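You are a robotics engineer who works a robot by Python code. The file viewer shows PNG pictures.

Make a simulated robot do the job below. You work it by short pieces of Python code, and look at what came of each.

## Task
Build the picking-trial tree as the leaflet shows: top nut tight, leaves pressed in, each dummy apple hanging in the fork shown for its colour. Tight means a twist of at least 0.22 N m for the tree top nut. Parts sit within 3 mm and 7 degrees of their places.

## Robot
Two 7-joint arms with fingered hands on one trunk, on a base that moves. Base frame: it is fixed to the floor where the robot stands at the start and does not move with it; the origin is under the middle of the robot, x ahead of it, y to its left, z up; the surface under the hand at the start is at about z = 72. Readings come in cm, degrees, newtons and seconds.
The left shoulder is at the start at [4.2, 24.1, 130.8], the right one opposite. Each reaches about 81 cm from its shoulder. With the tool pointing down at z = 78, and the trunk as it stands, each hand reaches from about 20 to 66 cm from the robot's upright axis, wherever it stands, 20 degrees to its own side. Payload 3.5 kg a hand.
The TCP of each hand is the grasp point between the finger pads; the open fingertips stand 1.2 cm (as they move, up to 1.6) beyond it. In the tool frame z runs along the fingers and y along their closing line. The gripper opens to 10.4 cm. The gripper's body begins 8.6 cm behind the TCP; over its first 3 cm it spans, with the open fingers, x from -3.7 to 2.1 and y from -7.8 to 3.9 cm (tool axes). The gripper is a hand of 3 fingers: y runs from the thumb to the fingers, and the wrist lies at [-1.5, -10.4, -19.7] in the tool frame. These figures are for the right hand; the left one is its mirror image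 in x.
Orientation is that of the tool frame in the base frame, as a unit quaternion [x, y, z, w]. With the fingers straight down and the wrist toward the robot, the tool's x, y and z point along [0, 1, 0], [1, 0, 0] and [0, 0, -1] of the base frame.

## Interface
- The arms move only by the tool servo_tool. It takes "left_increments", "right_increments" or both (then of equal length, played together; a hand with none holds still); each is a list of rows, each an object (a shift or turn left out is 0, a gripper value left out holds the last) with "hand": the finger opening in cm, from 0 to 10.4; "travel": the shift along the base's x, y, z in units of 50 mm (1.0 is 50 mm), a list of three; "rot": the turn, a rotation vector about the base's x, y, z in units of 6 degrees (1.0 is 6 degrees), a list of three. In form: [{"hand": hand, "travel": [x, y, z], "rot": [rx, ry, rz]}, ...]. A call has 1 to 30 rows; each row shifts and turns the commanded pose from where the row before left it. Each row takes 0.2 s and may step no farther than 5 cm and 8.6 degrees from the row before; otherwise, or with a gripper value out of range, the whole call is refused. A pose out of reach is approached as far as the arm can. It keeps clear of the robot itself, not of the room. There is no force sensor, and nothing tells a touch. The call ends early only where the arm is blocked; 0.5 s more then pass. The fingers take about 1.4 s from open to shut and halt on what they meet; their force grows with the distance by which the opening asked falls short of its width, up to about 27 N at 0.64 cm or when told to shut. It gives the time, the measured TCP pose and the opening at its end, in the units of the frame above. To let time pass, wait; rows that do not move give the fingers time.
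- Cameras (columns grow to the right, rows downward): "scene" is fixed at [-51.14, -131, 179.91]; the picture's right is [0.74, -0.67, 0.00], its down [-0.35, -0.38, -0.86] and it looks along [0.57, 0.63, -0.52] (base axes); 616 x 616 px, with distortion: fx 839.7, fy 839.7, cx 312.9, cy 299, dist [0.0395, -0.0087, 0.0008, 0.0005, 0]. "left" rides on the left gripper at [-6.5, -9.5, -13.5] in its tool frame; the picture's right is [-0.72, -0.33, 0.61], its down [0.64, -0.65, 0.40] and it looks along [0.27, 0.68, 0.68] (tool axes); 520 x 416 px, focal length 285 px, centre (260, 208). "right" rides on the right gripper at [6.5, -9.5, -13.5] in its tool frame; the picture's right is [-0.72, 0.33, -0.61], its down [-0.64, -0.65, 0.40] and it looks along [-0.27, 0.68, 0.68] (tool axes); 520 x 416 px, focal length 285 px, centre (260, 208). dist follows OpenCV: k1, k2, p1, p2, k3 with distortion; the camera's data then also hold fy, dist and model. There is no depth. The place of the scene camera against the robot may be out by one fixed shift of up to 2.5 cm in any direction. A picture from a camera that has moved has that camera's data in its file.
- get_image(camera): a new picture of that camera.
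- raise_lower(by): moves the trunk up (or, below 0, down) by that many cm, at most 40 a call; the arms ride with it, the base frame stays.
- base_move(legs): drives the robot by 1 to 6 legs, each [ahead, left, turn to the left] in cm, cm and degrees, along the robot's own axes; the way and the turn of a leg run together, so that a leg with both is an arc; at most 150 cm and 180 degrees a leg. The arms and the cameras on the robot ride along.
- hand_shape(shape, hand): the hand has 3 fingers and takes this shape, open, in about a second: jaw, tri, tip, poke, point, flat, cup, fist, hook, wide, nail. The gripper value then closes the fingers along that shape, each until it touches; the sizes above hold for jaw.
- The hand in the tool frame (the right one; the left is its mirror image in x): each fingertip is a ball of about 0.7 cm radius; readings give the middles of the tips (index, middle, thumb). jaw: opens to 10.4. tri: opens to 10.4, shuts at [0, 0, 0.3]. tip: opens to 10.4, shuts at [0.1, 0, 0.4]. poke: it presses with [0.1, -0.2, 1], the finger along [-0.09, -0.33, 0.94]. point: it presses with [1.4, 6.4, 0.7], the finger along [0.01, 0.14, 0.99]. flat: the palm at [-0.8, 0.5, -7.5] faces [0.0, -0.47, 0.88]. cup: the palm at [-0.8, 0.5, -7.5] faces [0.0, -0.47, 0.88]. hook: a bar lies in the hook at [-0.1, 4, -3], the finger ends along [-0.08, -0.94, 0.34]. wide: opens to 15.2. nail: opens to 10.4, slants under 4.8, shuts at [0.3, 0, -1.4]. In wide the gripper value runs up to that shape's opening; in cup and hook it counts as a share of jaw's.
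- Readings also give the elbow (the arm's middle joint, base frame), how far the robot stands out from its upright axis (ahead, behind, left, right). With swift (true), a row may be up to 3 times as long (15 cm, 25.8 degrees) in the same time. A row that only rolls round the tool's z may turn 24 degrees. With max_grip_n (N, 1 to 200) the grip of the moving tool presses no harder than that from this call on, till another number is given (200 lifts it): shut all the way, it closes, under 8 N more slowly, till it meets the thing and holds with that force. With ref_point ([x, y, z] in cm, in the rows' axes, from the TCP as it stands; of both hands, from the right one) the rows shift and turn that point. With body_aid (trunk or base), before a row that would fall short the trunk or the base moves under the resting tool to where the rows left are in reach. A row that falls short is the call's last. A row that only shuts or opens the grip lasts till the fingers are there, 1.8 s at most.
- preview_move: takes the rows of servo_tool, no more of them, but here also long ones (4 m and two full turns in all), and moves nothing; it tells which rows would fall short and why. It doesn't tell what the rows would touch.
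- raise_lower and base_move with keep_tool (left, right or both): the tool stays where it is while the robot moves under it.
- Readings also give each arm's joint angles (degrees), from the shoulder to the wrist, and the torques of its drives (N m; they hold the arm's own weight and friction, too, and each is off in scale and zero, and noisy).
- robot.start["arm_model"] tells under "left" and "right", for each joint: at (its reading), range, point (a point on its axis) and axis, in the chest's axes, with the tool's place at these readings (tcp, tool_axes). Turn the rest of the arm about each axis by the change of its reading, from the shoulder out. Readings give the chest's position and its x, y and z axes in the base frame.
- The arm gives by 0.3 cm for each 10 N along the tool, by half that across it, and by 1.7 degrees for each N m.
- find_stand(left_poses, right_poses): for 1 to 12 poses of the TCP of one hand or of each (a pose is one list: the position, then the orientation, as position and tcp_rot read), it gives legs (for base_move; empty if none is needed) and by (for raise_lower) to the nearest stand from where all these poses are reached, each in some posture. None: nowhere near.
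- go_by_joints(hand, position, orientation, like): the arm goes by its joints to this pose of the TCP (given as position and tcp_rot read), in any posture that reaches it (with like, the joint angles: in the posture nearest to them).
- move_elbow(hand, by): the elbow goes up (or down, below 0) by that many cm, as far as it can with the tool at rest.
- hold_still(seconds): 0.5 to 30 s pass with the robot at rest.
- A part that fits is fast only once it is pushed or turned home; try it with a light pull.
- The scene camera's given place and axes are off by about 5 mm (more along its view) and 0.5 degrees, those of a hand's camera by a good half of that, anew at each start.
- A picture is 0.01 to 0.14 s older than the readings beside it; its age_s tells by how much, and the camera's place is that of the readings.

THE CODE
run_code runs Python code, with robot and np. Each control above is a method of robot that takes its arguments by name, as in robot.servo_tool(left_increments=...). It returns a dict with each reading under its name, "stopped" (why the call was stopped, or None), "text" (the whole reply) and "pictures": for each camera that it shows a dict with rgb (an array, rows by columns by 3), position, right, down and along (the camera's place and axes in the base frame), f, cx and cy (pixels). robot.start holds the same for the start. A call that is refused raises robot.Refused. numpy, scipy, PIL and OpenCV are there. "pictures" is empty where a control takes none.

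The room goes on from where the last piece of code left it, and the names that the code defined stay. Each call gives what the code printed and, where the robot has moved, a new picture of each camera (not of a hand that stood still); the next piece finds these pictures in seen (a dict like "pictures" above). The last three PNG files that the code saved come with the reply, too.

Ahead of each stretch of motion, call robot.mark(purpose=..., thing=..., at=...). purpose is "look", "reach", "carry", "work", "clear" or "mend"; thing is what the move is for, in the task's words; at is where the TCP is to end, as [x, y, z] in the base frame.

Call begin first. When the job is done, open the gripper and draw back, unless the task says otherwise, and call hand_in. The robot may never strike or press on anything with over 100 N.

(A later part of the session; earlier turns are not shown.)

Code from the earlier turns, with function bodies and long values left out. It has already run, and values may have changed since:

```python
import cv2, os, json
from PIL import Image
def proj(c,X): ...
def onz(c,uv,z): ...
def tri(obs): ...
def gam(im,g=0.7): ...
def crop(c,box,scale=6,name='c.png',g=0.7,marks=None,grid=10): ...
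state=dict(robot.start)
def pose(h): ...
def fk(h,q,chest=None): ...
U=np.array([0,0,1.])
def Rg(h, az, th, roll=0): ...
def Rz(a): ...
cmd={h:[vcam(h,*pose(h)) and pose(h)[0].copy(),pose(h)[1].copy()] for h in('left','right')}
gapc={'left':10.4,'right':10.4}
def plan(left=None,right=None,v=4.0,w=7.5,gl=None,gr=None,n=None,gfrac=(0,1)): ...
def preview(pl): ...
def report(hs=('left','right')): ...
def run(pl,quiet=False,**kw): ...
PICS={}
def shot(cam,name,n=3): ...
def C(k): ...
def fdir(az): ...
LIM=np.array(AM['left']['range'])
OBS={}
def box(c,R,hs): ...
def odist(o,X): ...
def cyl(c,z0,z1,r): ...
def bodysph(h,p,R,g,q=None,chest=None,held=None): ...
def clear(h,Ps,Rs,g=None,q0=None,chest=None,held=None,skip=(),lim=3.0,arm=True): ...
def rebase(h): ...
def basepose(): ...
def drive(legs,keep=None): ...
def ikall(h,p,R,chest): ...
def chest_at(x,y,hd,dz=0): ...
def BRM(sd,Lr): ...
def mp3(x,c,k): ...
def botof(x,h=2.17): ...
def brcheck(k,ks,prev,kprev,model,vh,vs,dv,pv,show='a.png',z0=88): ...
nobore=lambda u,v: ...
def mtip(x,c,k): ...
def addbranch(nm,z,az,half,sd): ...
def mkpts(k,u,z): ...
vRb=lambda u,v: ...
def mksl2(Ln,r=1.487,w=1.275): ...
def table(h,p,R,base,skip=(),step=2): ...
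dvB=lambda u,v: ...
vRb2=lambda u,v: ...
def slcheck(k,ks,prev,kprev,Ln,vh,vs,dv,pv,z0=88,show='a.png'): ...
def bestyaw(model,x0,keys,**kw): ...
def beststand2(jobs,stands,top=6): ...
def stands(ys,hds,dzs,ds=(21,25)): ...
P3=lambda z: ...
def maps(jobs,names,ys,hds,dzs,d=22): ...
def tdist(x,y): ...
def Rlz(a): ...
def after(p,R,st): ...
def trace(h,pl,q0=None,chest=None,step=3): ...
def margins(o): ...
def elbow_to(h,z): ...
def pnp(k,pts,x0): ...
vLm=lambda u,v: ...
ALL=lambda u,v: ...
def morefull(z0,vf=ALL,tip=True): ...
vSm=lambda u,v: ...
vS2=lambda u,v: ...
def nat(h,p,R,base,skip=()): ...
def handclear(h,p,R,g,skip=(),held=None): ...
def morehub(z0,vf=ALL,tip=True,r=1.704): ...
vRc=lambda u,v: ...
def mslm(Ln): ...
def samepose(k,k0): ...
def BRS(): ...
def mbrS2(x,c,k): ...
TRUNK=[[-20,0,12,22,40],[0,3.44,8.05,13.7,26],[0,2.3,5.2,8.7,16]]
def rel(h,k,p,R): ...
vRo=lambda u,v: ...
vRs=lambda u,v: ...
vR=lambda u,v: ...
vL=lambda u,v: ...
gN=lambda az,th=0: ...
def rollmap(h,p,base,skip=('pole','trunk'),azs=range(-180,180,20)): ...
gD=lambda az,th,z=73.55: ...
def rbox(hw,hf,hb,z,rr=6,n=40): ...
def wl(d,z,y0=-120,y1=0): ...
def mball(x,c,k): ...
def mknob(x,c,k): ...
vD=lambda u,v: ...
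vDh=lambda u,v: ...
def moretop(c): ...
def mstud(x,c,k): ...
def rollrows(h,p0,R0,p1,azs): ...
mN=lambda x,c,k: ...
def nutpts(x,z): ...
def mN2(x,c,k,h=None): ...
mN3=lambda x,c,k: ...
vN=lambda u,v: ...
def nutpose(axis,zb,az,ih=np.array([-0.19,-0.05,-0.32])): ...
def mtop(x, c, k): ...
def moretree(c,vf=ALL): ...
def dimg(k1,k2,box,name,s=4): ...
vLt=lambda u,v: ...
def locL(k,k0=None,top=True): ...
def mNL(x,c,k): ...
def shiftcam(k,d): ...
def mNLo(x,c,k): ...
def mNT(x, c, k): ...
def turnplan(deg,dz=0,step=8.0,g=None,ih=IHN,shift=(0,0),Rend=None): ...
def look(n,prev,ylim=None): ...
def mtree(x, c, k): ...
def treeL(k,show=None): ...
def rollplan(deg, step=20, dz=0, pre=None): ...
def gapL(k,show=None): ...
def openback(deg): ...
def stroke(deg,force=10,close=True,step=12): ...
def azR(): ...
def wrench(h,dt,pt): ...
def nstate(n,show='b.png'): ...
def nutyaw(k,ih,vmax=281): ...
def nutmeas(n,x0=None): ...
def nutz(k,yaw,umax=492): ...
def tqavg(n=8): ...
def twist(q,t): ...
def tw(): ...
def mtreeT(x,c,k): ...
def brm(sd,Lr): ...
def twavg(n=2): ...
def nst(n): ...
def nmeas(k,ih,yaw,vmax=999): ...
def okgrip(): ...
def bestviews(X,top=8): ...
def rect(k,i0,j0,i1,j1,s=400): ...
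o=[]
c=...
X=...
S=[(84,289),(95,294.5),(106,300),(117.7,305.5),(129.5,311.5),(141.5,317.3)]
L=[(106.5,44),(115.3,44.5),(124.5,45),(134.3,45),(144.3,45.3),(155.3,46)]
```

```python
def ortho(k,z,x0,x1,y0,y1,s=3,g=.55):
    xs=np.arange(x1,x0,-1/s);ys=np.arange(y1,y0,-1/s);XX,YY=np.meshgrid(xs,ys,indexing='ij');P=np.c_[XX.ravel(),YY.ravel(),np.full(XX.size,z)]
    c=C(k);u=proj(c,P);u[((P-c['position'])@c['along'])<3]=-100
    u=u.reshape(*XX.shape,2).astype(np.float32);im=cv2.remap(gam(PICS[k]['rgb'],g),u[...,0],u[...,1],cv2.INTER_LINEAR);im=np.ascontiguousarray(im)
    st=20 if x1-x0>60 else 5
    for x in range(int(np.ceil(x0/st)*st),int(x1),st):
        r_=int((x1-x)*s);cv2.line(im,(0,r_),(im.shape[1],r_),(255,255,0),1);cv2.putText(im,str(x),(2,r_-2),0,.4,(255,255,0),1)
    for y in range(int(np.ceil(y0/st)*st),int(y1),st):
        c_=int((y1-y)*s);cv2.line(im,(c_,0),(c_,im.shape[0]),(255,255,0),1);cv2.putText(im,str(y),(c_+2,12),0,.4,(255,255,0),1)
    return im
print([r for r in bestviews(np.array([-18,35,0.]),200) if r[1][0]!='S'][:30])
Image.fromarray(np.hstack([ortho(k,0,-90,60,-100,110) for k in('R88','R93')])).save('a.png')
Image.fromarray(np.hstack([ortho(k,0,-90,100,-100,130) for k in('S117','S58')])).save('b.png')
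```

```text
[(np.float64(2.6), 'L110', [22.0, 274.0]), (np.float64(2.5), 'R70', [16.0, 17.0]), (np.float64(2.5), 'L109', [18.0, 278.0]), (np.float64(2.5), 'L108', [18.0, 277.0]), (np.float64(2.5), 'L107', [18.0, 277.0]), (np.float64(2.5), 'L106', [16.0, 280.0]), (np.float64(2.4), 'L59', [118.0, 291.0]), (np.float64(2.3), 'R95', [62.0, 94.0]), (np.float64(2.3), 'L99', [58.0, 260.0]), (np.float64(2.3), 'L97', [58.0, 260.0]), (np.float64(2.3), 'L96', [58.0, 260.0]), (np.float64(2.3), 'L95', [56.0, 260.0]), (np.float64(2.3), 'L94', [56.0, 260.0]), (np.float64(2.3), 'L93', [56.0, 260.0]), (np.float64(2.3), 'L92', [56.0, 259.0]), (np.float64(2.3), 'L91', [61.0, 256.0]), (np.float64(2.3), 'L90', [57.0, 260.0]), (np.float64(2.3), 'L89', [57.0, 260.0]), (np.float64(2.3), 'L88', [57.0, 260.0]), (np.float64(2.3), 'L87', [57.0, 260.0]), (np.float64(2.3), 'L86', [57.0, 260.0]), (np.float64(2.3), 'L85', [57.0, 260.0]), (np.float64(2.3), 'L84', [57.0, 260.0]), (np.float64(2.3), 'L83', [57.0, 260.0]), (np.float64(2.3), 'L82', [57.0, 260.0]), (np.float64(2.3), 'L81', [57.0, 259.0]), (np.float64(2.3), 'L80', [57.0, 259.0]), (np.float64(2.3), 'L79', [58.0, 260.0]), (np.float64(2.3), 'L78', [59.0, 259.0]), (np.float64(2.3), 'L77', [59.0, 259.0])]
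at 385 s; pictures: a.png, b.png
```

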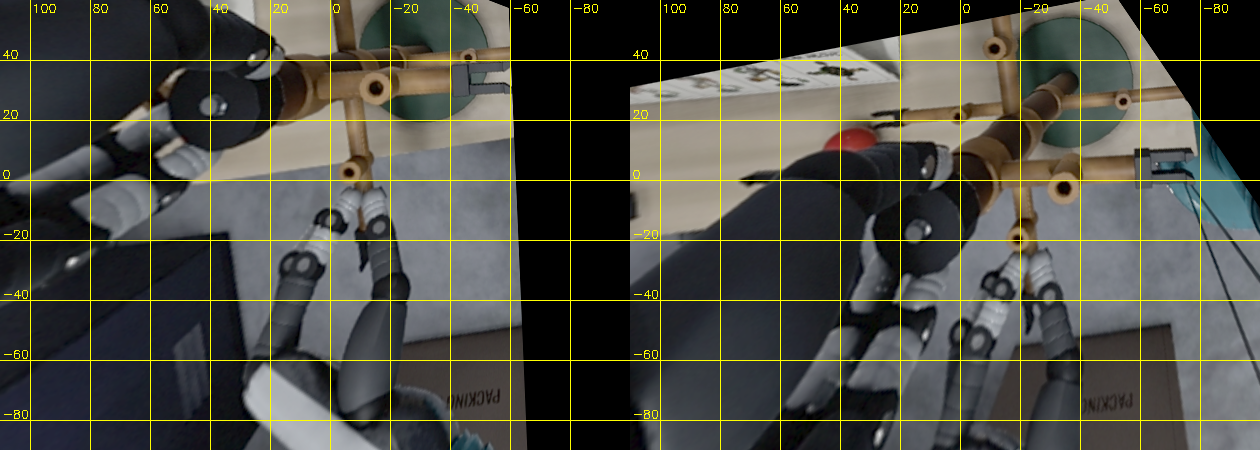

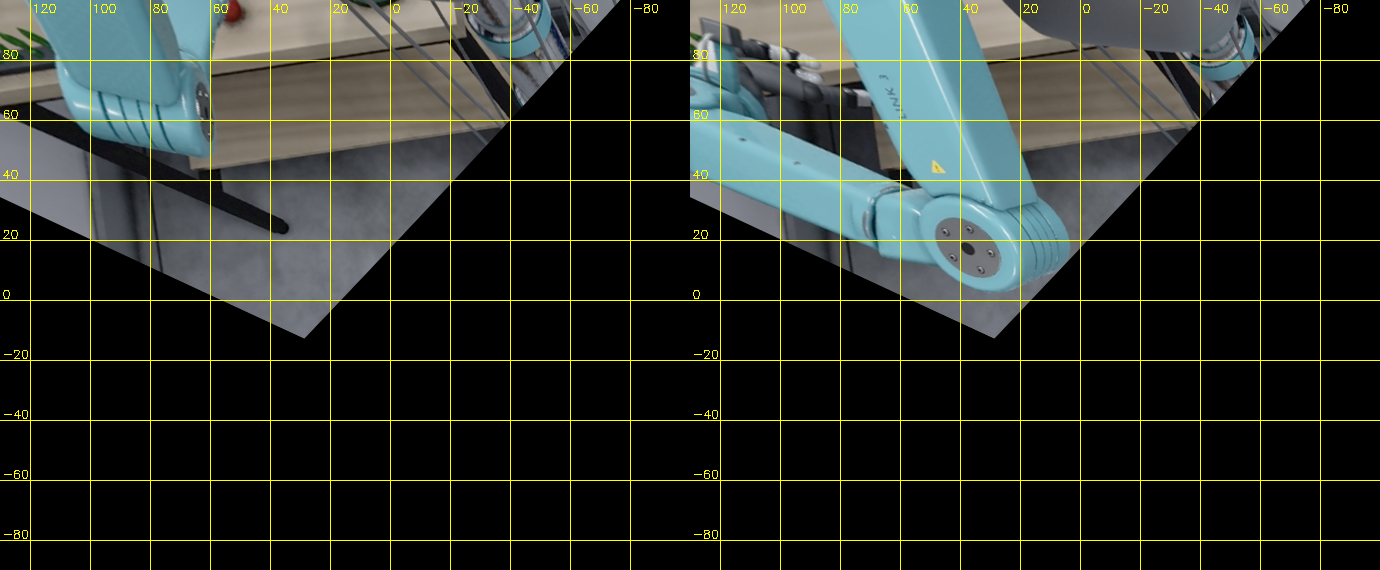

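```python
POLE=(46.15,-49.24)
OBS['pole']=cyl(POLE,72,106.4,.8);OBS['disc']=cyl(POLE,72,73.3,8.5);OBS['trunk']=cyl(POLE,72,106.1,1.75)
addbranch('t1',85.36,82.7,15.5,7.5);addbranch('t2',94.55,-6.4,13.1,6.25);addbranch('t3',101.27,80.5,10.8,5.0)
n_,t_=fdir(8.2),fdir(98.2)
OBS['dcab']=box(np.array([-17.5,34.5,100])-30*n_+25*t_,Rz(8.2),(30,25,100))
OBS['carton']=box(np.array([-48,-69.5,35])-25*n_+26*t_,Rz(8.2),(25,26,45))
OBS['lwall']=box(np.array([20,88,120.])+5*t_,Rz(8.2),(100,5,120))
o=[]
for k in PICS:
    if PICS[k]['cam']=='scene' or 'tips' not in PICS[k]: continue
    T=np.array(PICS[k]['tips']);o.append((round(np.linalg.norm(T[0]-T[2])-1.4,2),k))
o.sort();print(o[:30])
print(state['right_fingertips'])
```

```text
[(np.float64(-0.57), 'L110'), (np.float64(-0.5), 'L103'), (np.float64(-0.5), 'L104'), (np.float64(-0.49), 'L108'), (np.float64(-0.49), 'L109'), (np.float64(-0.24), 'L102'), (np.float64(-0.21), 'L100'), (np.float64(-0.21), 'L101'), (np.float64(-0.11), 'L83'), (np.float64(-0.11), 'L84'), (np.float64(-0.11), 'L85'), (np.float64(-0.11), 'L86'), (np.float64(-0.11), 'L87'), (np.float64(-0.11), 'L96'), (np.float64(-0.1), 'L97'), (np.float64(-0.1), 'L99'), (np.float64(-0.06), 'L88'), (np.float64(-0.06), 'L89'), (np.float64(-0.06), 'L90'), (np.float64(-0.06), 'L91'), (np.float64(-0.05), 'L81'), (np.float64(-0.03), 'L92'), (np.float64(-0.03), 'L93'), (np.float64(-0.03), 'L94'), (np.float64(-0.03), 'L95'), (np.float64(0.03), 'L82'), (np.float64(0.17), 'L80'), (np.float64(0.23), 'L79'), (np.float64(0.57), 'L107'), (np.float64(0.74), 'L74')]
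[[0.56, 3.3, 0.38], [-1.19, 3.19, 0.44], [0.07, -3.42, 0.33]]
at 385 s; pictures: none, as the robot has not moved
```

```python
k='L110';p,R=PICS[k]['tcp'];c=C(k);M=[]
for th in(0,20,35,50,65,90):
    d=R@np.array([np.sin(np.radians(th)),0,np.cos(np.radians(th))]);c0=p+R@[0,0,.35]
    M.append(proj(c,np.array([c0+d*s for s in(0,1,2,3,4)])))
    M.append(proj(c,c0+d*2));M.append(proj(c,c0+d*3));M.append(proj(c,c0+d*4))
crop(PICS[k],(160,180,380,380),5,'a.png',g=.6,marks=M,grid=20)
print(PICS[k]['tips'])
```

```text
[[-0.62, 0.37, 0.22], [1.09, 0.16, 0.17], [0.13, 0.27, -0.11]]
at 385 s; pictures: a.png
```

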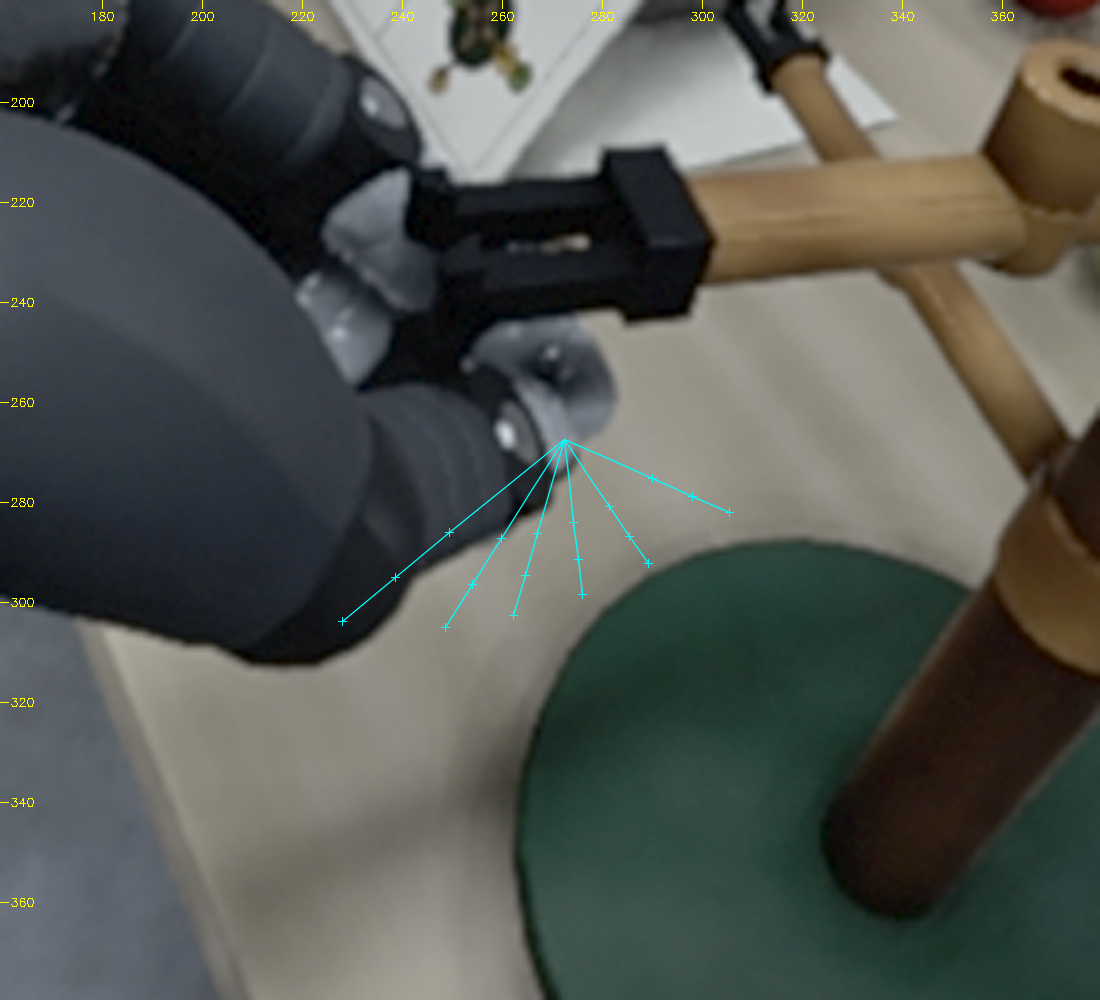

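```python
LEAF=[np.array([28.2,11.7,0])+3.99*i*fdir(98.6) for i in range(6)]
ZG=76.7 # grip height on blade in holder
HG=ZG-73.3
def leafpose(h,c,az,th):
    R=Rg(h,az,th);s=1 if h=='right' else -1
    return np.array(c,float)-R@np.array([-0.2*s,0,0.35]),R
P3=np.array([*POLE,0.])
SOCK=dict(Lp=P3+7.5*fdir(82.7)+87.25*U,Lm=P3-7.5*fdir(82.7)+87.25*U,Mf=P3+6.25*fdir(-6.4)+96.43*U,Mn=P3-6.25*fdir(-6.4)+96.43*U,Tp=P3+5*fdir(80.5)+103.15*U,Tm=P3-5*fdir(80.5)+103.15*U)
print(SOCK)
for th in(40,45,50,55):
    print(th,handclear('left',*leafpose('left',SOCK['Lp']+(HG+2)*U,262.7,th),.3,skip=('t1s0',)),handclear('left',*leafpose('left',SOCK['Lp']+(HG+.3)*U,262.7,th),3,skip=('t1s0',)),handclear('right',*leafpose('right',SOCK['Lm']+(HG+2)*U,82.7,th),.3))
import time
t0=time.time()
th=50
jobs=[[('right',*leafpose('right',LEAF[0]+ZG*U,98.6,th),('holder',))],[('left',*leafpose('left',LEAF[5]+ZG*U,278.6,th),('holder',))],[('left',*leafpose('left',LEAF[1]+ZG*U,278.6,th),('holder',))]]
r=beststand2(jobs,stands([-15,-8,0,5],[8,20,32,45],[-8,0,8],(22,27)),10)
print(time.time()-t0)
```

```text
{'Lp': array([ 47.1 , -41.8 ,  87.25]), 'Lm': array([ 45.2 , -56.68,  87.25]), 'Mf': array([ 52.36, -49.94,  96.43]), 'Mn': array([ 39.94, -48.54,  96.43]), 'Tp': array([ 46.98, -44.31, 103.15]), 'Tm': array([ 45.32, -54.17, 103.15])}
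40 {'t3': 0.2} {'t3': 1.0} {'t3': 0.4}
45 {'t3': 1.0} {'t3': 1.8} {'t3': 1.2}
50 {'t3': 1.7} {'t3': 2.7} {'t3': 2.0}
55 {'t3': 2.4} {} {'t3': 2.7}
30.0 30.0 [-2.3, 0.0, 20.0, 0.0] [30. 30. 30.] [0, 0, 0]
30.0 30.0 [2.1, 5.0, 8.0, 8.0] [30. 30. 30.] [0, 0, 0]
30.0 30.0 [2.1, 5.0, 20.0, 8.0] [30. 30. 30.] [0, 0, 0]
30.0 30.0 [2.1, 5.0, 32.0, 0.0] [30. 30. 30.] [0, 0, 0]
30.0 30.0 [2.1, 5.0, 32.0, 8.0] [30. 30. 30.] [0, 0, 0]
30.0 30.0 [-3.0, 5.0, 8.0, 0.0] [30. 30. 30.] [0, 0, 0]
30.0 30.0 [-3.0, 5.0, 8.0, 8.0] [30. 30. 30.] [0, 0, 0]
30.0 30.0 [-3.0, 5.0, 20.0, 0.0] [30. 30. 30.] [0, 0, 0]
30.0 30.0 [-3.0, 5.0, 20.0, 8.0] [30. 30. 30.] [0, 0, 0]
29.8 29.9 [-2.3, 0.0, 8.0, 0.0] [30. 30. 30.] [0, 0, 0]
2.114656448364258
at 385 s; pictures: none, as the robot has not moved
```

```python
def J(h,s,az,th,up=1): return (h,*leafpose(h,SOCK[s]+(HG+up)*U,az,th))
st=stands([-25,-32,-40,-48,-56],[-35,-22,-10,0,10,25],[0,8],(22,27,33))
print('long');r=beststand2([[J('left','Lp',262.7,48)],[J('right','Lm',82.7,48)]],st,8)
print('top');r=beststand2([[J('left','Tp',260.5,48)],[J('right','Tm',80.5,48)]],st,8)
print('mid');
A=[J('left','Mn',-6.4,40),J('left','Mn',-6.4,20),J('left','Mn',173.6,0)];B=[J('right','Mf',173.6,30),J('right','Mf',173.6,0),J('right','Mf',-6.4,0)]
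r=beststand2([A,B],st,8)
A=[J('right','Mn',-6.4,40),J('right','Mn',-6.4,20),J('right','Mn',173.6,0)];B=[J('left','Mf',173.6,30),J('left','Mf',173.6,0),J('left','Mf',-6.4,0)]
r=beststand2([A,B],st,8)
```

```text
long
30.0 30.0 [6.4, -25.0, -35.0, 8.0] [30. 30.] [0, 0]
30.0 30.0 [6.4, -25.0, -22.0, 0.0] [30. 30.] [0, 0]
30.0 30.0 [6.4, -25.0, -22.0, 8.0] [30. 30.] [0, 0]
30.0 30.0 [6.4, -25.0, -10.0, 0.0] [30. 30.] [0, 0]
30.0 30.0 [6.4, -25.0, -10.0, 8.0] [30. 30.] [0, 0]
30.0 30.0 [6.4, -25.0, 0.0, 0.0] [30. 30.] [0, 0]
30.0 30.0 [1.3, -25.0, -35.0, 0.0] [30. 30.] [0, 0]
30.0 30.0 [1.3, -25.0, -22.0, 0.0] [30. 30.] [0, 0]
top
30.0 30.0 [6.4, -25.0, -10.0, 8.0] [30. 30.] [0, 0]
30.0 30.0 [1.3, -25.0, -22.0, 8.0] [30. 30.] [0, 0]
30.0 30.0 [1.3, -25.0, -10.0, 0.0] [30. 30.] [0, 0]
30.0 30.0 [1.3, -25.0, -10.0, 8.0] [30. 30.] [0, 0]
30.0 30.0 [-4.7, -25.0, -35.0, 8.0] [30. 30.] [0, 0]
30.0 30.0 [-4.7, -25.0, -22.0, 0.0] [30. 30.] [0, 0]
30.0 30.0 [-4.7, -25.0, -22.0, 8.0] [30. 30.] [0, 0]
30.0 30.0 [-4.7, -25.0, -10.0, 0.0] [30. 30.] [0, 0]
mid
30.0 30.0 [6.4, -25.0, -22.0, 0.0] [30. 30.] [2, 1]
30.0 30.0 [6.4, -25.0, -22.0, 8.0] [30. 30.] [2, 1]
30.0 30.0 [7.4, -32.0, -22.0, 8.0] [30. 30.] [2, 1]
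30.0 30.0 [7.4, -32.0, -10.0, 0.0] [30. 30.] [2, 0]
30.0 30.0 [7.4, -32.0, -10.0, 8.0] [30. 30.] [2, 1]
30.0 30.0 [2.4, -32.0, -10.0, 0.0] [30. 30.] [2, 1]
30.0 30.0 [2.4, -32.0, -10.0, 8.0] [30. 30.] [2, 1]
30.0 30.0 [-3.7, -32.0, -10.0, 0.0] [30. 30.] [2, 1]
30.0 30.0 [6.4, -25.0, -35.0, 0.0] [30. 30.] [2, 0]
30.0 30.0 [6.4, -25.0, -35.0, 8.0] [30. 30.] [2, 1]
30.0 30.0 [6.4, -25.0, -22.0, 0.0] [30. 30.] [2, 1]
30.0 30.0 [1.3, -25.0, -35.0, 0.0] [30. 30.] [2, 1]
30.0 30.0 [7.4, -32.0, -35.0, 0.0] [30. 30.] [2, 0]
30.0 30.0 [7.4, -32.0, -35.0, 8.0] [30. 30.] [2, 0]
30.0 30.0 [7.4, -32.0, -22.0, 0.0] [30. 30.] [2, 0]
30.0 30.0 [7.4, -32.0, -22.0, 8.0] [30. 30.] [2, 1]
at 385 s; pictures: none, as the robot has not moved
```

```python
def Pk(h,i,th,az=None): return (h,*leafpose(h,LEAF[i]+ZG*U,(98.6 if h=='right' else 278.6) if az is None else az,th),('holder',))
jobs=[[Pk('right',2,48),Pk('right',2,25)],[Pk('left',5,48),Pk('left',5,20),Pk('left',5,20,98.6)],[J('left','Lp',262.7,48)],[J('right','Lm',82.7,48)],[J('left','Tp',260.5,48),J('left','Tp',260.5,20)],[J('right','Tm',80.5,48),J('right','Tm',80.5,20)],
 [J('left','Mn',-6.4,40),J('left','Mn',-6.4,20),J('left','Mn',173.6,0)],[J('right','Mf',173.6,20),J('right','Mf',173.6,0),J('right','Mf',-6.4,0)]]
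r=beststand2(jobs,stands([-22,-18,-14,-10],[-15,-8,0,8,16],[-20,-14,-8,0],(21,24)),12)
print(TRUNK)
```

```text
-0.3 13.7 [6.4, -18.0, 16.0, -14.0] [ 3. 30.  6. 30. -0.] [0, 0, 0, 0, 0]
-0.5 13.2 [3.4, -18.0, 16.0, -8.0] [ 3. 30.  4. 30. -0.] [0, 0, 0, 0, 0]
-1.2 13.9 [3.4, -18.0, 16.0, -14.0] [ 6. 30.  4. 30. -1.] [0, 0, 0, 0, 0]
-1.6 14.1 [2.8, -14.0, 8.0, -20.0] [ 7. 30.  5. 30. -2.] [0, 0, 0, 0, 0]
-1.4 13.3 [5.8, -14.0, 8.0, -20.0] [ 3. 30.  5. 30. -1.] [0, 0, 0, 0, 0]
-2.7 12.1 [6.4, -18.0, 16.0, -20.0] [ 3. 30.  4. 26. -3.] [0, 0, 0, 0, 0]
-2.1 9.7 [5.2, -10.0, 8.0, -14.0] [ 1. 30. -2.] [1, 0, 0]
-2.5 10.9 [5.8, -14.0, 16.0, -14.0] [ 5. 30. -3.] [0, 0, 0]
-3.3 12.9 [3.4, -18.0, 16.0, -20.0] [ 6. 30.  4. 28. -3.] [0, 0, 0, 0, 0]
-2.8 10.1 [5.8, -14.0, 16.0, -8.0] [ 3. 30. -3.] [0, 0, 0]
-3.1 11.0 [2.2, -10.0, 8.0, -20.0] [ 7. 29. -3.] [0, 0, 0]
-0.1 -0.1 [3.4, -18.0, 8.0, -14.0] [-0.] [0]
[[-20, 0, 12, 22, 40], [0, 3.44, 8.05, 13.7, 26], [0, 2.3, 5.2, 8.7, 16]]
at 385 s; pictures: none, as the robot has not moved
```

```python
for A in[(0,-3,22,0),(0,0,20,3),(1,2,18,4),(-1,3,15,4)]:
    print(A,[nat(*j[:3],A,*j[3:]) for j in(Pk('right',0,48),Pk('right',2,48),Pk('left',5,48),Pk('left',3,48))])
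for B in[(3,-32,-12,3),(4,-38,-8,3),(4,-45,-7,3),(0,-38,-8,3)]:
    print(B,[nat(*j[:3],B) for j in(J('right','Lm',82.7,48),J('right','Tm',80.5,48),J('left','Lp',262.7,48),J('left','Tp',260.5,48))])
report()
```

```text
(0, -3, 22, 0) [(17, array([  4.,  20., -65.,  87., -51., -30., 137.])), (5, array([  9.,   7., -67.,  75., -51., -33., 135.])), (30, array([  3.,   9.,  20.,  67.,  70., -73., -41.])), (27, array([ -5.,  10.,   3.,  78.,  74., -58., -32.]))]
(0, 0, 20, 3) [(17, array([ -8.,  12., -44.,  80., -55., -11., 123.])), (-1, array([ -5.,  -1., -43.,  69., -61., -13., 121.])), (30, array([  1.,   8.,  18.,  63.,  73., -67., -46.])), (25, array([ -6.,   6.,   4.,  73.,  75., -54., -39.]))]
(1, 2, 18, 4) [(15, array([-12.,  10., -38.,  79., -51.,  -5., 114.])), (-2, array([  49.,   -6., -149.,   69.,  -25.,  -63., -161.])), (28, array([ -4.,   7.,  18.,  65.,  76., -64., -47.])), (23, array([-10.,   6.,   3.,  74.,  77., -51., -41.]))]
(-1, 3, 15, 4) [(24, array([ -5.,  15., -46.,  77., -54.,  -7., 125.])), (5, array([ -2.,   2., -46.,  67., -57.,  -9., 120.])), (25, array([ -4.,   5.,  22.,  66.,  73., -64., -47.])), (20, array([ -9.,   3.,   7.,  74.,  74., -51., -40.]))]
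(3, -32, -12, 3) [(30, array([  9.,  23., -11.,  89.,  69., -50.,   5.])), (28, array([ 15.,  28., -10., 116.,  56., -66.,  40.])), (30, array([ 12.,  16., -37.,  96.,  22., -36.,  58.])), (27, array([ 22.,  11., -33., 117.,  23., -67.,  63.]))]
(4, -38, -8, 3) [(30, array([  1.,  21., -11., 100.,  58., -46.,  15.])), (18, array([ 10.,  26., -12., 126.,  45., -67.,  49.])), (30, array([  8.,  20., -34., 100.,  33., -36.,  46.])), (23, array([ 18.,  15., -29., 121.,  30., -68.,  57.]))]
(4, -45, -7, 3) [(30, array([  0.,  16., -18., 103.,  44., -44.,  26.])), (16, array([ 12.,  19., -22., 128.,  31., -69.,  57.])), (30, array([  4.,  27., -26., 102.,  48., -37.,  33.])), (19, array([ 13.,  22., -19., 125.,  42., -68.,  49.]))]
(0, -38, -8, 3) [(30, array([  9.,  20., -14.,  91.,  59., -46.,  14.])), (27, array([ 17.,  24., -15., 117.,  46., -65.,  48.])), (30, array([ 15.,  19., -33.,  92.,  40., -36.,  41.])), (30, array([ 24.,  15., -28., 113.,  35., -65.,  53.]))]
left read [ 27.51 -49.63 101.01] read-cmd [ 0.01 -0.13  0.01] rot err [-0.35 -0.05  0.22] gap 4.69 q [31.1, 31.4, -81.4, 88.7, -21.0, -9.9, 130.6] elbow [-14.57, -65.41, 124.03]
right read [ 46.35 -49.16 105.75] read-cmd [-0.01 -0.14  0.3 ] rot err [-0.09 -0.33 -0.02] gap 5.17 q [45.5, 45.8, -82.1, 117.1, 14.1, -87.1, 98.6] elbow [66.22, -72.49, 131.34]
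at 385 s; pictures: none, as the robot has not moved
```

```python
def natE(h,p,R,base,skip=()):
    s,q=nat(h,p,R,base,skip)
    if q is None: return None
    pts=fk(h,q,chest_at(*base))[2]
    return s,q.astype(int).tolist(),pts[3].round().astype(int).tolist(),round(float(odist(OBS['dcab'],pts[3:4])[0]-6.2),1)
for A in[(1,3,8,3),(1,6,8,3),(1,6,14,3),(1,9,12,3),(1,0,0,3),(1,3,2,3)]:
    print(A,round(float(odist(OBS['dcab'],np.array([[A[0],A[1],50]]))[0]-24),1))
    for j in(Pk('right',0,48),Pk('right',2,48),Pk('left',5,48),Pk('left',3,48)): print('   ',j[0],natE(*j[:3],A,*j[3:]))
print(LIM)
```

```text
(1, 3, 8, 3) 12.5
    right (22, [3, 18, -63, 79, -54, -13, 132], [11, -27, 104], 61.3)
    right (5, [5, 5, -65, 68, -56, -17, 131], [11, -20, 104], 55.1)
    left (26, [-15, 6, 25, 75, 80, -63, -45], [-6, 31, 105], 6.2)
    left (20, [-17, 30, -22, 83, 116, -21, -47], [-7, 40, 108], 5.1)
(1, 6, 8, 3) 10.0
    right (27, [-1, 21, -56, 82, -49, -9, 124], [9, -26, 105], 59.7)
    right (11, [4, 11, -64, 73, -55, -16, 131], [11, -20, 104], 55.3)
    left (21, [-17, 3, 23, 79, 78, -60, -44], [-6, 32, 105], 5.1)
    left (25, [-15, 31, -30, 84, 121, -14, -49], [-6, 44, 108], 6.3)
(1, 6, 14, 3) 10.0
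    right (26, [-10, 20, -45, 84, -50, -7, 120], [8, -26, 105], 59.2)
    right (10, [-3, 11, -55, 76, -58, -15, 129], [10, -20, 104], 54.9)
    left (20, [-11, 2, 21, 77, 73, -63, -44], [-6, 31, 104], 5.8)
    left (22, [-8, 31, -37, 82, 114, -15, -42], [-7, 43, 107], 5.3)
(1, 9, 12, 3) 7.5
    right (30, [-11, 22, -43, 85, -34, -3, 104], [7, -24, 105], 57.2)
    right (16, [-4, 14, -54, 79, -54, -12, 125], [9, -19, 104], 53.5)
    left (20, [-13, 33, -26, 81, 120, -23, -49], [-8, 47, 108], 5.2)
    left (26, [-9, 30, -40, 84, 113, -9, -40], [-6, 46, 107], 6.5)
(1, 0, 0, 3) 15.1
    right (16, [12, 11, -73, 70, -49, -13, 131], [11, -27, 104], 61.5)
    right (-5, [9, -4, -68, 57, -56, -13, 129], [9, -19, 104], 53.8)
    left (29, [-19, 8, 34, 73, 87, -65, -49], [-4, 30, 105], 8.2)
    left (26, [-25, 6, 19, 82, 88, -50, -44], [-7, 28, 106], 6.4)
(1, 3, 2, 3) 12.5
    right (21, [8, 16, -68, 76, -48, -12, 127], [10, -27, 104], 60.6)
    right (3, [9, 3, -69, 65, -52, -14, 128], [10, -20, 104], 54.5)
    left (25, [-19, 4, 31, 77, 83, -63, -47], [-5, 30, 105], 7.0)
    left (21, [-24, 3, 15, 84, 84, -47, -42], [-7, 29, 106], 5.5)
[[ -66.  170.]
 [ -23.  147.]
 [-147.  147.]
 [   2.  144.]
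 [-164.  164.]
 [-115.  115.]
 [-172.  172.]]
at 385 s; pictures: none, as the robot has not moved
```

```python
def arcposes(b0,b1,n=14):
    b0=np.array(b0[:3],float);b1=np.array(b1[:3],float);dt=b1[2]-b0[2];ch=np.r_[b1[:2]-b0[:2],0];o=[]
    for s in np.linspace(0,1,n):
        if abs(dt)<1e-3: d=ch*s
        else: d=Rz(-dt/2+dt*s/2)@ch*np.sin(np.radians(dt*s/2))/np.sin(np.radians(dt/2))
        o.append(np.r_[b0[:2]+d[:2],b0[2]+dt*s])
    return o
def xf(p,R,b0,b1,dz=0):
    D=Rz(b1[2]-b0[2]);return np.r_[b1[:2],dz]+D@(np.array(p)-np.r_[b0[:2],0]),D@R
def drivechk(b0,b1,hands,dz,lim=6,held=None):
    # hands: h->(p,R,q,g) at b0
    best={};bs=arcposes(b0,b1)
    for i,b in enumerate(bs):
        for h,(p,R,q,g) in hands.items():
            X,r,nm=bodysph(h,*xf(p,R,b0,b),g,q,chest_at(*b,dz),held.get(h) if held else None)
            for k,o in OBS.items():
                d=odist(o,X)-r;j=d.argmin()
                if d[j]<best.get((h,k),(lim,))[0]: best[(h,k)]=(round(float(d[j]),1),nm[j],i)
        for k in('dcab','carton'):
            d=odist(OBS[k],np.array([[b[0],b[1],20]]))[0]-24
            if d<best.get(('base',k),(99,))[0]: best[('base',k)]=(round(float(d),1),i)
        d=odist(OBS['table'],np.array([[b[0],b[1],70.4]]))[0]
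        if d<best.get(('axis','table'),(99,))[0]: best[('axis','table')]=(round(float(d),1),i)
    print('drive',best)
A=(1,5,10);DZ=3
rebase('right');rebase('left')
b0=basepose()
gR=leafpose('right',LEAF[0]+ZG*U,98.6,48);gL=leafpose('left',LEAF[5]+ZG*U,278.6,48)
hR=(gR[0]-fdir(98.6)*5+U*9,gR[1]);hL=(gL[0]+fdir(98.6)*3+U*9,gL[1])
tR=xf(*hR,A,b0,16-DZ);tL=xf(*hL,A,b0,16-DZ);print(tR[0],tL[0])
p,R=cmd['right']
pl=plan(right=[(p+U*6,R),(np.array([36,-54,112.]),Rg('right',160,22)),tR],left=[tL],gl=3.2,gr=3.2,gfrac=(.5,1))
print(len(pl['right']['rows']))
qs={h:clear(h,pl[h]['P'],pl[h]['R'],g=5) for h in pl}
drivechk(b0,A,{'right':(*tR,qs['right'],3.2),'left':(*tL,qs['left'],3.2)},16)
preview(pl)
```

```text
[ 27.49 -58.95  99.08] [ -0.42 -54.92  99.08]
12
left clearances {} end q [-16.  59. -34.  97. -26.  15. 121.] max ik err 0.0 elbow [-27.88 -80.59 130.25]
right clearances {('pole', 'hand'): (1.5, 0), ('trunk', 'hand'): (0.5, 0), ('t3', 'hand'): (2.5, 0), ('t3s0', 'hand'): (1.8, 0), ('t3s1', 'hand'): (2.0, 0)} end q [ 14.  42. -79. 107. -39. -29. 137.] max ik err 0.0 elbow [ 63.88 -82.6  123.8 ]
drive {('right', 't3'): (5.6, 'hand', 0), ('base', 'carton'): (22.9, 7), ('axis', 'table'): (23.1, 13), ('base', 'dcab'): (10.8, 13), ('left', 'dcab'): (-8.4, 'upper', 11)}
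every row is in reach
left fingertips at the last pose, as now bent (base frame): [[0.8, -51.9, 99.3], [-0.3, -51.7, 98.0], [-0.6, -58.1, 98.9]]
right fingertips at the last pose, as now bent (base frame): [[27.3, -55.5, 99.3], [28.5, -55.8, 97.9], [26.8, -62.3, 98.9]]
at 385 s; pictures: scene
```

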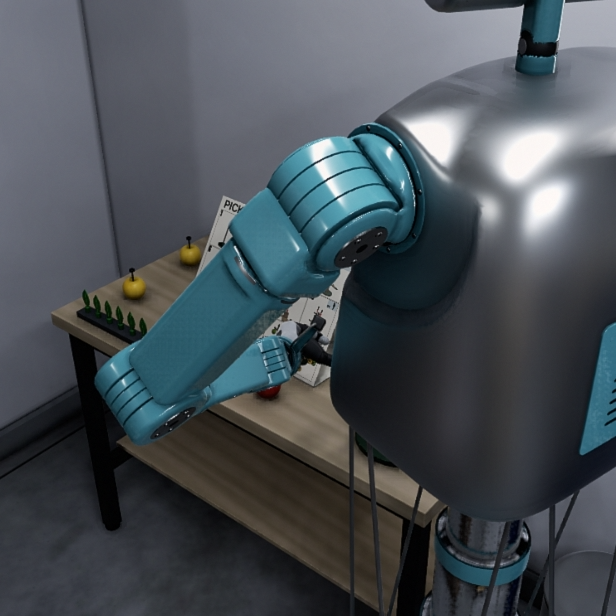

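```python
def worst(h,p,R,base,ob='dcab',q2max=65):
    o=ikall(h,p,R,chest_at(*base))
    if o is None: return None
    q,mg,E,S,W=o;m=(mg>0)&(q[:,1]<q2max)&(E[:,2]<S[2]-8)
    return round(float((odist(OBS[ob],E[m])-6.2).min()),1) if m.any() else None
for A in[(1,5,10,3),(1,5,10,7),(2,0,10,3),(2,0,10,6),(2,0,20,3),(2.5,-3,20,0),(2.5,-3,20,3),(3,-6,25,0),(3,-6,25,-4),(3,-8,30,-4),(2,0,0,0),(2,3,-5,3)]:
    o=[]
    for i in(5,4,3):
        g=leafpose('left',LEAF[i]+ZG*U,278.6,48);o.append((worst('left',*g,A),worst('left',g[0]+U*6+fdir(8)*0,g[1],A)))
    print(A,o,[nat(*j[:3],A,*j[3:])[0] for j in(Pk('right',0,48),Pk('right',1,48),Pk('right',2,48),Pk('left',5,48))])
```

```text
(1, 5, 10, 3) [(3.3, 0.3), (2.7, -0.2), (2.5, -0.3)] [26, 18, 8, 23]
(1, 5, 10, 7) [(6.3, 2.1), (5.5, 1.5), (5.2, 1.4)] [15, 1, -10, 28]
(2, 0, 10, 3) [(4.7, 1.3), (3.9, 0.6), (3.5, 0.4)] [15, 5, -4, 30]
(2, 0, 10, 6) [(7.1, 2.7), (6.1, 2.0), (5.6, 1.8)] [6, -9, -7, 30]
(2, 0, 20, 3) [(4.1, 0.6), (3.2, 0.0), (2.9, -0.2)] [11, 3, -2, 30]
(2.5, -3, 20, 0) [(3.1, 0.1), (2.2, -0.5), (1.9, -0.7)] [10, 7, 3, 30]
(2.5, -3, 20, 3) [(5.3, 1.4), (4.2, 0.7), (3.7, 0.4)] [4, -2, 0, 30]
(3, -6, 25, 0) [(4.3, 0.8), (3.2, 0.0), (2.7, -0.2)] [5, 2, 4, 30]
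(3, -6, 25, -4) [(1.7, -0.7), (0.9, -1.3), (0.6, -1.5)] [3, 2, 3, 30]
(3, -8, 30, -4) [(2.5, -0.3), (1.5, -0.9), (1.2, -1.2)] [3, 4, 4, 30]
(2, 0, 0, 0) [(4.1, 1.2), (3.4, 0.6), (3.1, 0.4)] [15, 8, 4, 27]
(2, 3, -5, 3) [(5.9, 2.6), (5.2, 2.0), (4.9, 1.8)] [19, 9, 1, 27]
at 385 s; pictures: none, as the robot has not moved
```

```python
for A in[(1,8,-10,3),(1,8,-10,6),(1,10,-15,6),(1,10,-20,4),(1,8,-20,4),(1,10,-5,6),(0.5,12,-10,7),(0.5,12,-20,7)]:
    o=[]
    for i in(5,4,3):
        g=leafpose('left',LEAF[i]+ZG*U,278.6,48);o.append((worst('left',*g,A),worst('left',g[0]+U*6+fdir(8)*0,g[1],A)))
    print(A,round(float(odist(OBS['dcab'],np.array([[A[0],A[1],50]]))[0]-24),1),o,[nat(*j[:3],A,*j[3:])[0] for j in(Pk('right',0,48),Pk('right',1,48),Pk('right',2,48),Pk('left',5,48),Pk('left',3,48))])
ks=[r for r in bestviews(np.array([-17.9,35,100.]),200) if r[1][0]!='S'];print(ks[:40])
```

```text
(1, 8, -10, 3) 8.3 [(5.5, 2.3), (4.9, 1.8), (4.7, 1.7)] [29, 20, 12, 24, 25]
(1, 8, -10, 6) 8.3 [(7.4, 3.6), (6.8, 3.1), (6.5, 3.0)] [23, 13, 2, 30, 26]
(1, 10, -15, 6) 6.7 [(8.0, 4.2), (7.4, 3.7), (7.2, 3.6)] [26, 15, 6, 23, 19]
(1, 10, -20, 4) 6.7 [(7.6, 4.2), (7.1, 3.7), (6.8, 3.6)] [30, 20, 8, 21, 17]
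(1, 8, -20, 4) 8.3 [(8.0, 4.5), (7.3, 3.9), (7.0, 3.7)] [24, 14, 3, 23, 19]
(1, 10, -5, 6) 6.7 [(6.4, 2.7), (5.8, 2.3), (5.7, 2.2)] [30, 19, 10, 27, 27]
(0.5, 12, -10, 7) 4.8 [(7.4, 3.5), (7.0, 3.2), (6.8, 3.1)] [28, 20, 10, 23, 18]
(0.5, 12, -20, 7) 4.8 [(9.2, 5.2), (8.6, 4.7), (8.4, 4.6)] [22, 14, 2, 14, 8]
[(np.float64(3.1), 'R94', [353.0, 18.0]), (np.float64(3.1), 'R93', [481.0, 211.0]), (np.float64(2.9), 'R88', [387.0, 65.0])]
at 385 s; pictures: none, as the robot has not moved
```

```python
print(state['stands out'])
A=(1,9,-10);DZ=4
hR=(gR[0]-fdir(98.6)*4+U*7,gR[1]);hL=(gL[0]+fdir(98.6)*3+U*7,gL[1])
tR=xf(*hR,A,b0,16-DZ);tL=xf(*hL,A,b0,16-DZ);print(tR[0],tL[0])
p,R=cmd['right']
pl=plan(right=[(p+U*5,R),(np.array([35,-55,110.]),Rg('right',168,22)),tR],left=[tL],gl=3.2,gr=3.2,gfrac=(.5,1))
print(len(pl['right']['rows']))
qs={h:clear(h,pl[h]['P'],pl[h]['R'],g=5) for h in pl}
drivechk(b0,A,{'right':(*tR,qs['right'],3.2),'left':(*tL,qs['left'],3.2)},16)
for h,t in(('right',tR),('left',tL)): print(h);table(h,*t,(*b0,16),step=3)
```

```text
[45.7, 24.0, 44.2, 50.1]
[ 20.79 -58.34  96.08] [ -5.83 -63.9   96.08]
13
left clearances {} end q [-49.  31.   3.  98. -45.  21. 121.] max ik err 0.0 elbow [-20.36 -96.8  128.2 ]
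right clearances {('pole', 'hand'): (1.5, 0), ('trunk', 'hand'): (0.5, 0), ('t3', 'hand'): (2.5, 0), ('t3s0', 'hand'): (1.8, 0), ('t3s1', 'hand'): (2.0, 0)} end q [ 24.  31. -84.  91. -12. -10. 107.] max ik err 0.0 elbow [ 59.4  -77.13 122.24]
drive {('right', 't3'): (4.9, 'fore', 0), ('base', 'carton'): (17.8, 7), ('axis', 'table'): (22.5, 13), ('base', 'dcab'): (7.5, 13), ('left', 'dcab'): (-5.4, 'upper', 11)}
right
   [-12.   5. -23.  91.  54. -41.  -9.] mg 28.0 E [ 46. -91. 117.] cl 3.5
   [-15.  -5. -12.  91.  50. -50. -18.] mg 18.0 E [ 41. -92. 117.] cl 0.2
   [  62.   16. -142.   91.  126.   40.   12.] mg 5.0 E [ 55. -63. 131.] cl 5.2
   [  54.   23. -128.   91.  125.   31.    1.] mg 19.0 E [ 58. -66. 128.] cl 5.2
   [  44.   29. -113.   91.  128.   22.  -14.] mg 34.0 E [ 59. -70. 126.] cl 5.2
   [ 33.  31. -96.  91. -37. -14. 140.] mg 32.0 E [ 60. -74. 124.] cl 5.2
   [ 21.  31. -79.  91.   4. -10.  88.] mg 53.0 E [ 59. -78. 121.] cl 5.2
   [ 10.  27. -63.  91.  41. -15.  39.] mg 50.0 E [ 57. -82. 119.] cl 5.2
   [  0.  22. -48.  91.  53. -23.  16.] mg 45.0 E [ 54. -86. 118.] cl 5.2
   [ -7.  14. -35.  91.  55. -32.   2.] mg 37.0 E [ 51. -89. 117.] cl 5.2
left
   [-49.  41.  -6.  99.  -6.  17.  90.] mg 17.0 E [-24. -94. 130.] cl 16.4
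   [-46.  52. -19.  99.  38.  20.  53.] mg 20.0 E [-27. -90. 132.] cl 18.2
   [-37.  62. -37.  99.  64.  29.  36.] mg 29.0 E [-29. -85. 133.] cl 19.5
   [-16.  69. -66.  99.  79.  40.  29.] mg 45.0 E [-30. -80. 134.] cl 20.3
   [  15.   70. -105.   99.   89.   52.   27.] mg 42.0 E [-29. -75. 134.] cl 20.5
   [  39.   64. -137.   99.   98.   64.   28.] mg 10.0 E [-28. -70. 134.] cl 20.3
   [-32.  -9.  44.  99.  80. -67. -38.] mg 14.0 E [ -2. -96. 120.] cl 3.2
   [-39.  -0.  33.  99.  89. -55. -37.] mg 23.0 E [ -6. -98. 122.] cl 6.0
   [-44.   9.  23.  99.  99. -43. -38.] mg 22.0 E [-11. -99. 124.] cl 8.9
   [-47.  20.  14.  99. 112. -32. -43.] mg 19.0 E [-16. -99. 126.] cl 11.7
   [-49.  30.   4.  99. -46.  22. 123.] mg 17.0 E [-20. -97. 128.] cl 14.3
at 385 s; pictures: none, as the robot has not moved
```

```python
A=(1,8,-7);DZ=5
hR=(gR[0]-fdir(98.6)*4+U*7,gR[1]);hL=(gL[0]+fdir(98.6)*2+fdir(8.6)*3+U*6,gL[1])
tR=xf(*hR,A,b0,16-DZ);tL=xf(*hL,A,b0,16-DZ);print(tR[0],tL[0])
p,R=cmd['right']
pl=plan(right=[(p+U*5,R),(np.array([34,-55,109.]),Rg('right',168,22)),tR],left=[tL],gl=3.2,gr=3.2,gfrac=(.5,1),n=15)
qs={h:clear(h,pl[h]['P'],pl[h]['R'],g=5) for h in pl}
robot.mark(purpose='clear',thing='tree top nut',at=[float(x) for x in tR[0]])
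run(pl)
print(state['stands out'])
```

```text
[ 21.25 -58.37  95.08] [ -5.1  -59.42  94.08]
left clearances {} end q [-37.  37.  -7.  90. -38.  20. 119.] max ik err 0.0 elbow [-22.09 -91.36 126.24]
right clearances {('pole', 'hand'): (1.5, 1), ('trunk', 'hand'): (0.5, 0), ('t3', 'hand'): (2.5, 0), ('t3s0', 'hand'): (1.8, 0), ('t3s1', 'hand'): (2.0, 0)} end q [ 20.  31. -81.  89. -20. -10. 113.] max ik err 0.0 elbow [ 58.98 -78.6  121.5 ]
left read [ -5.06 -59.2   94.22] read-cmd [0.04 0.22 0.14] rot err [ 0.44 -0.01 -0.2 ] gap 3.26 q [-37.0, 36.6, -5.8, 90.5, -40.2, 20.2, 120.3] elbow [-21.9, -91.63, 125.91]
right read [ 21.38 -58.25  95.14] read-cmd [0.13 0.12 0.06] rot err [0.03 0.3  0.34] gap 3.14 q [19.5, 31.0, -79.7, 89.2, -17.7, -9.3, 110.0] elbow [59.01, -78.76, 121.35]
[34.5, 24.0, 48.5, 44.1]
at 388 s; pictures: scene, right, left
```

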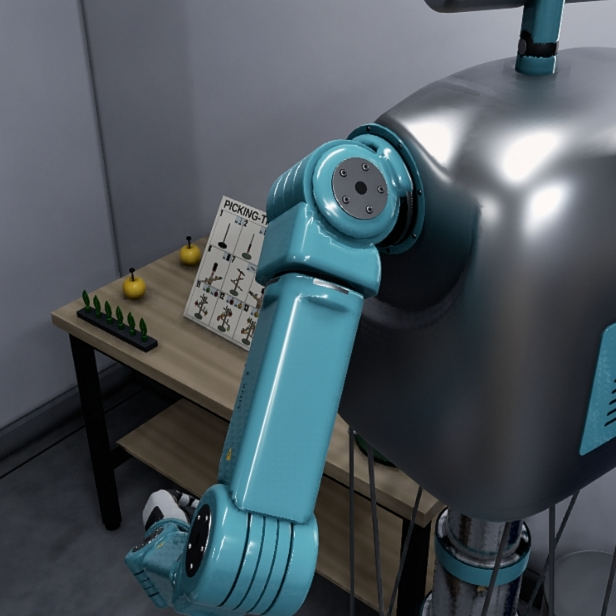

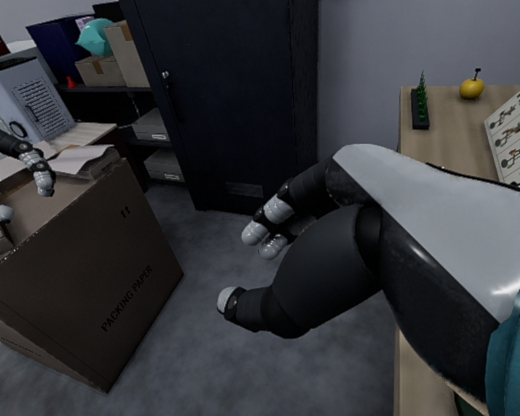

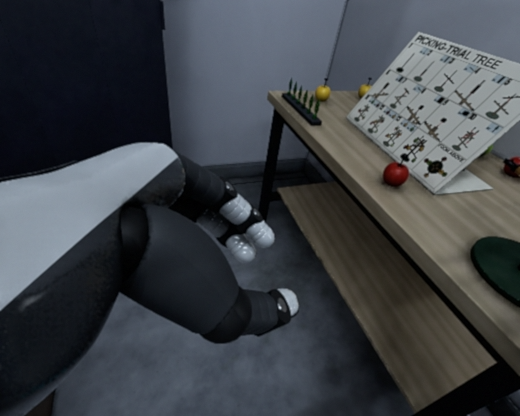

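```python
shot('right','R118');shot('left','L118');shot('scene','S118')
OBS0=OBS['dcab'];cs=np.array([-17.5,34.5,0]);E=[np.array([cs,cs+U*120]),np.array([cs+50*t_,cs+50*t_+U*120]),np.array([cs-45*n_,cs,cs+50*t_])]
a=crop(PICS['R118'],(100,0,400,250),3,None,g=.4,marks=[proj(C('R118'),e) for e in E],grid=20)
b=crop(PICS['L118'],(0,0,300,250),3,None,g=.4,marks=[proj(C('L118'),e) for e in E],grid=20)
Image.fromarray(np.hstack([a,b])).save('a.png')
```

```text
at 388 s; pictures: a.png
```

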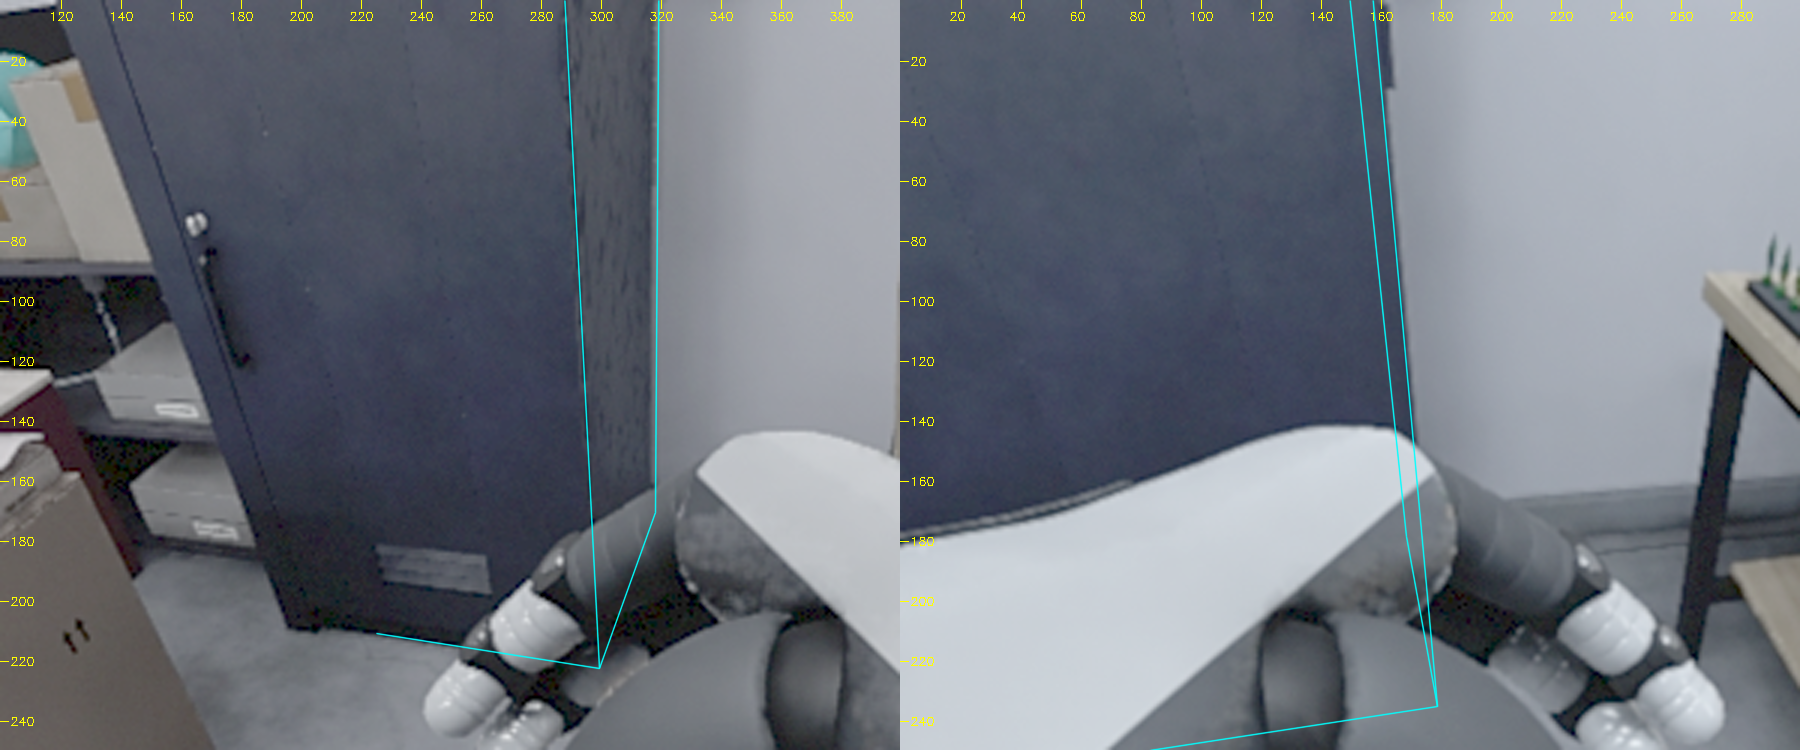

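```python
OBS['dcab']=box(np.array([-16.8,34,100])-32*n_+25*t_,Rz(8.2),(32,25,100))
def handsnow(): return {h:(*pose(h),state[h+'_joint angles'],gapc[h]) for h in('left','right')}
def handsat(b):
    return {h:(*xf(p,R,basepose(),b),q,g) for h,(p,R,q,g) in handsnow().items()}
A=(1.3,7,-7)
drivechk(b0,A,handsnow(),16)
for M in[(3,-15,-7),(2.5,-22,-7),(3,-20,-12),(2.5,-12,-7)]:
    print(M);drivechk(b0,M,handsnow(),16);drivechk(M,A,handsat(M),16)
```

```text
drive {('right', 't3'): (4.6, 'fore', 0), ('base', 'carton'): (18.9, 7), ('axis', 'table'): (22.5, 13), ('base', 'dcab'): (8.5, 13), ('left', 'dcab'): (-5.5, 'upper', 11)}
(3, -15, -7)
drive {('right', 't3'): (4.6, 'fore', 0), ('base', 'carton'): (22.7, 7), ('axis', 'table'): (24.0, 13), ('base', 'dcab'): (28.8, 13)}
drive {('base', 'dcab'): (8.5, 13), ('base', 'carton'): (34.3, 0), ('axis', 'table'): (22.5, 13)}
(2.5, -22, -7)
drive {('right', 't3'): (4.6, 'fore', 0), ('base', 'carton'): (23.2, 8), ('axis', 'table'): (24.2, 0), ('base', 'dcab'): (35.2, 13)}
drive {('base', 'dcab'): (8.5, 13), ('base', 'carton'): (32.8, 0), ('axis', 'table'): (22.5, 13)}
(3, -20, -12)
drive {('right', 't3'): (4.6, 'fore', 0), ('base', 'carton'): (22.4, 7), ('axis', 'table'): (24.2, 0), ('base', 'dcab'): (33.5, 13)}
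drive {('base', 'dcab'): (8.5, 13), ('base', 'carton'): (33.5, 0), ('axis', 'table'): (22.5, 13)}
(2.5, -12, -7)
drive {('right', 't3'): (4.6, 'fore', 0), ('base', 'carton'): (22.0, 7), ('axis', 'table'): (24.0, 13), ('base', 'dcab'): (25.9, 13), ('left', 'dcab'): (5.5, 'upper', 12)}
drive {('base', 'dcab'): (8.5, 13), ('base', 'carton'): (34.2, 0), ('axis', 'table'): (22.5, 13)}
at 388 s; pictures: none, as the robot has not moved
```

```python
def leg(b,c):
    dt=c[2]-b[2];d=Rz(b[2]+dt/2).T@np.array([c[0]-b[0],c[1]-b[1],0]);k=1 if abs(dt)<1e-3 else np.radians(dt/2)/np.sin(np.radians(dt/2))
    return [float(d[0]*k),float(d[1]*k),float(dt)]
A=(0.8,7,-7);M=(3,-18,-7)
robot.mark(purpose='reach',thing='leaves',at=[float(x) for x in gR[0]])
drive([leg(basepose(),M),leg(M,A)])
print(odist(OBS['dcab'],np.array([state['left_elbow']]))-6.2)
for h in('left','right'):
    p,R=pose(h);print(handclear(h,p-11*U,R,3.2))
```

```text
base [ 20.97 -86.19  83.2 ] -> [ 0.87  6.81 -7.3 ] stopped None chest [1.36, 6.76, 147.05] t 394.4
left read [28.12 32.12 94.02] read-cmd [ 0.25 -0.53 -0.06] rot err [-0.16 -0.44 -0.48] gap 3.26 q [-37.0, 36.6, -5.8, 90.6, -40.2, 20.2, 120.4] elbow [-3.72, 49.58, 126.27]
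right read [28.74  5.75 95.04] read-cmd [ 0.06 -0.53 -0.04] rot err [ 0.05 -0.13 -0.01] gap 3.14 q [19.4, 31.0, -79.6, 89.3, -17.8, -9.4, 109.9] elbow [7.93, -31.84, 121.25]
[8.97]
{'holder': 2.8}
{}
at 394 s; pictures: scene, right, left
```

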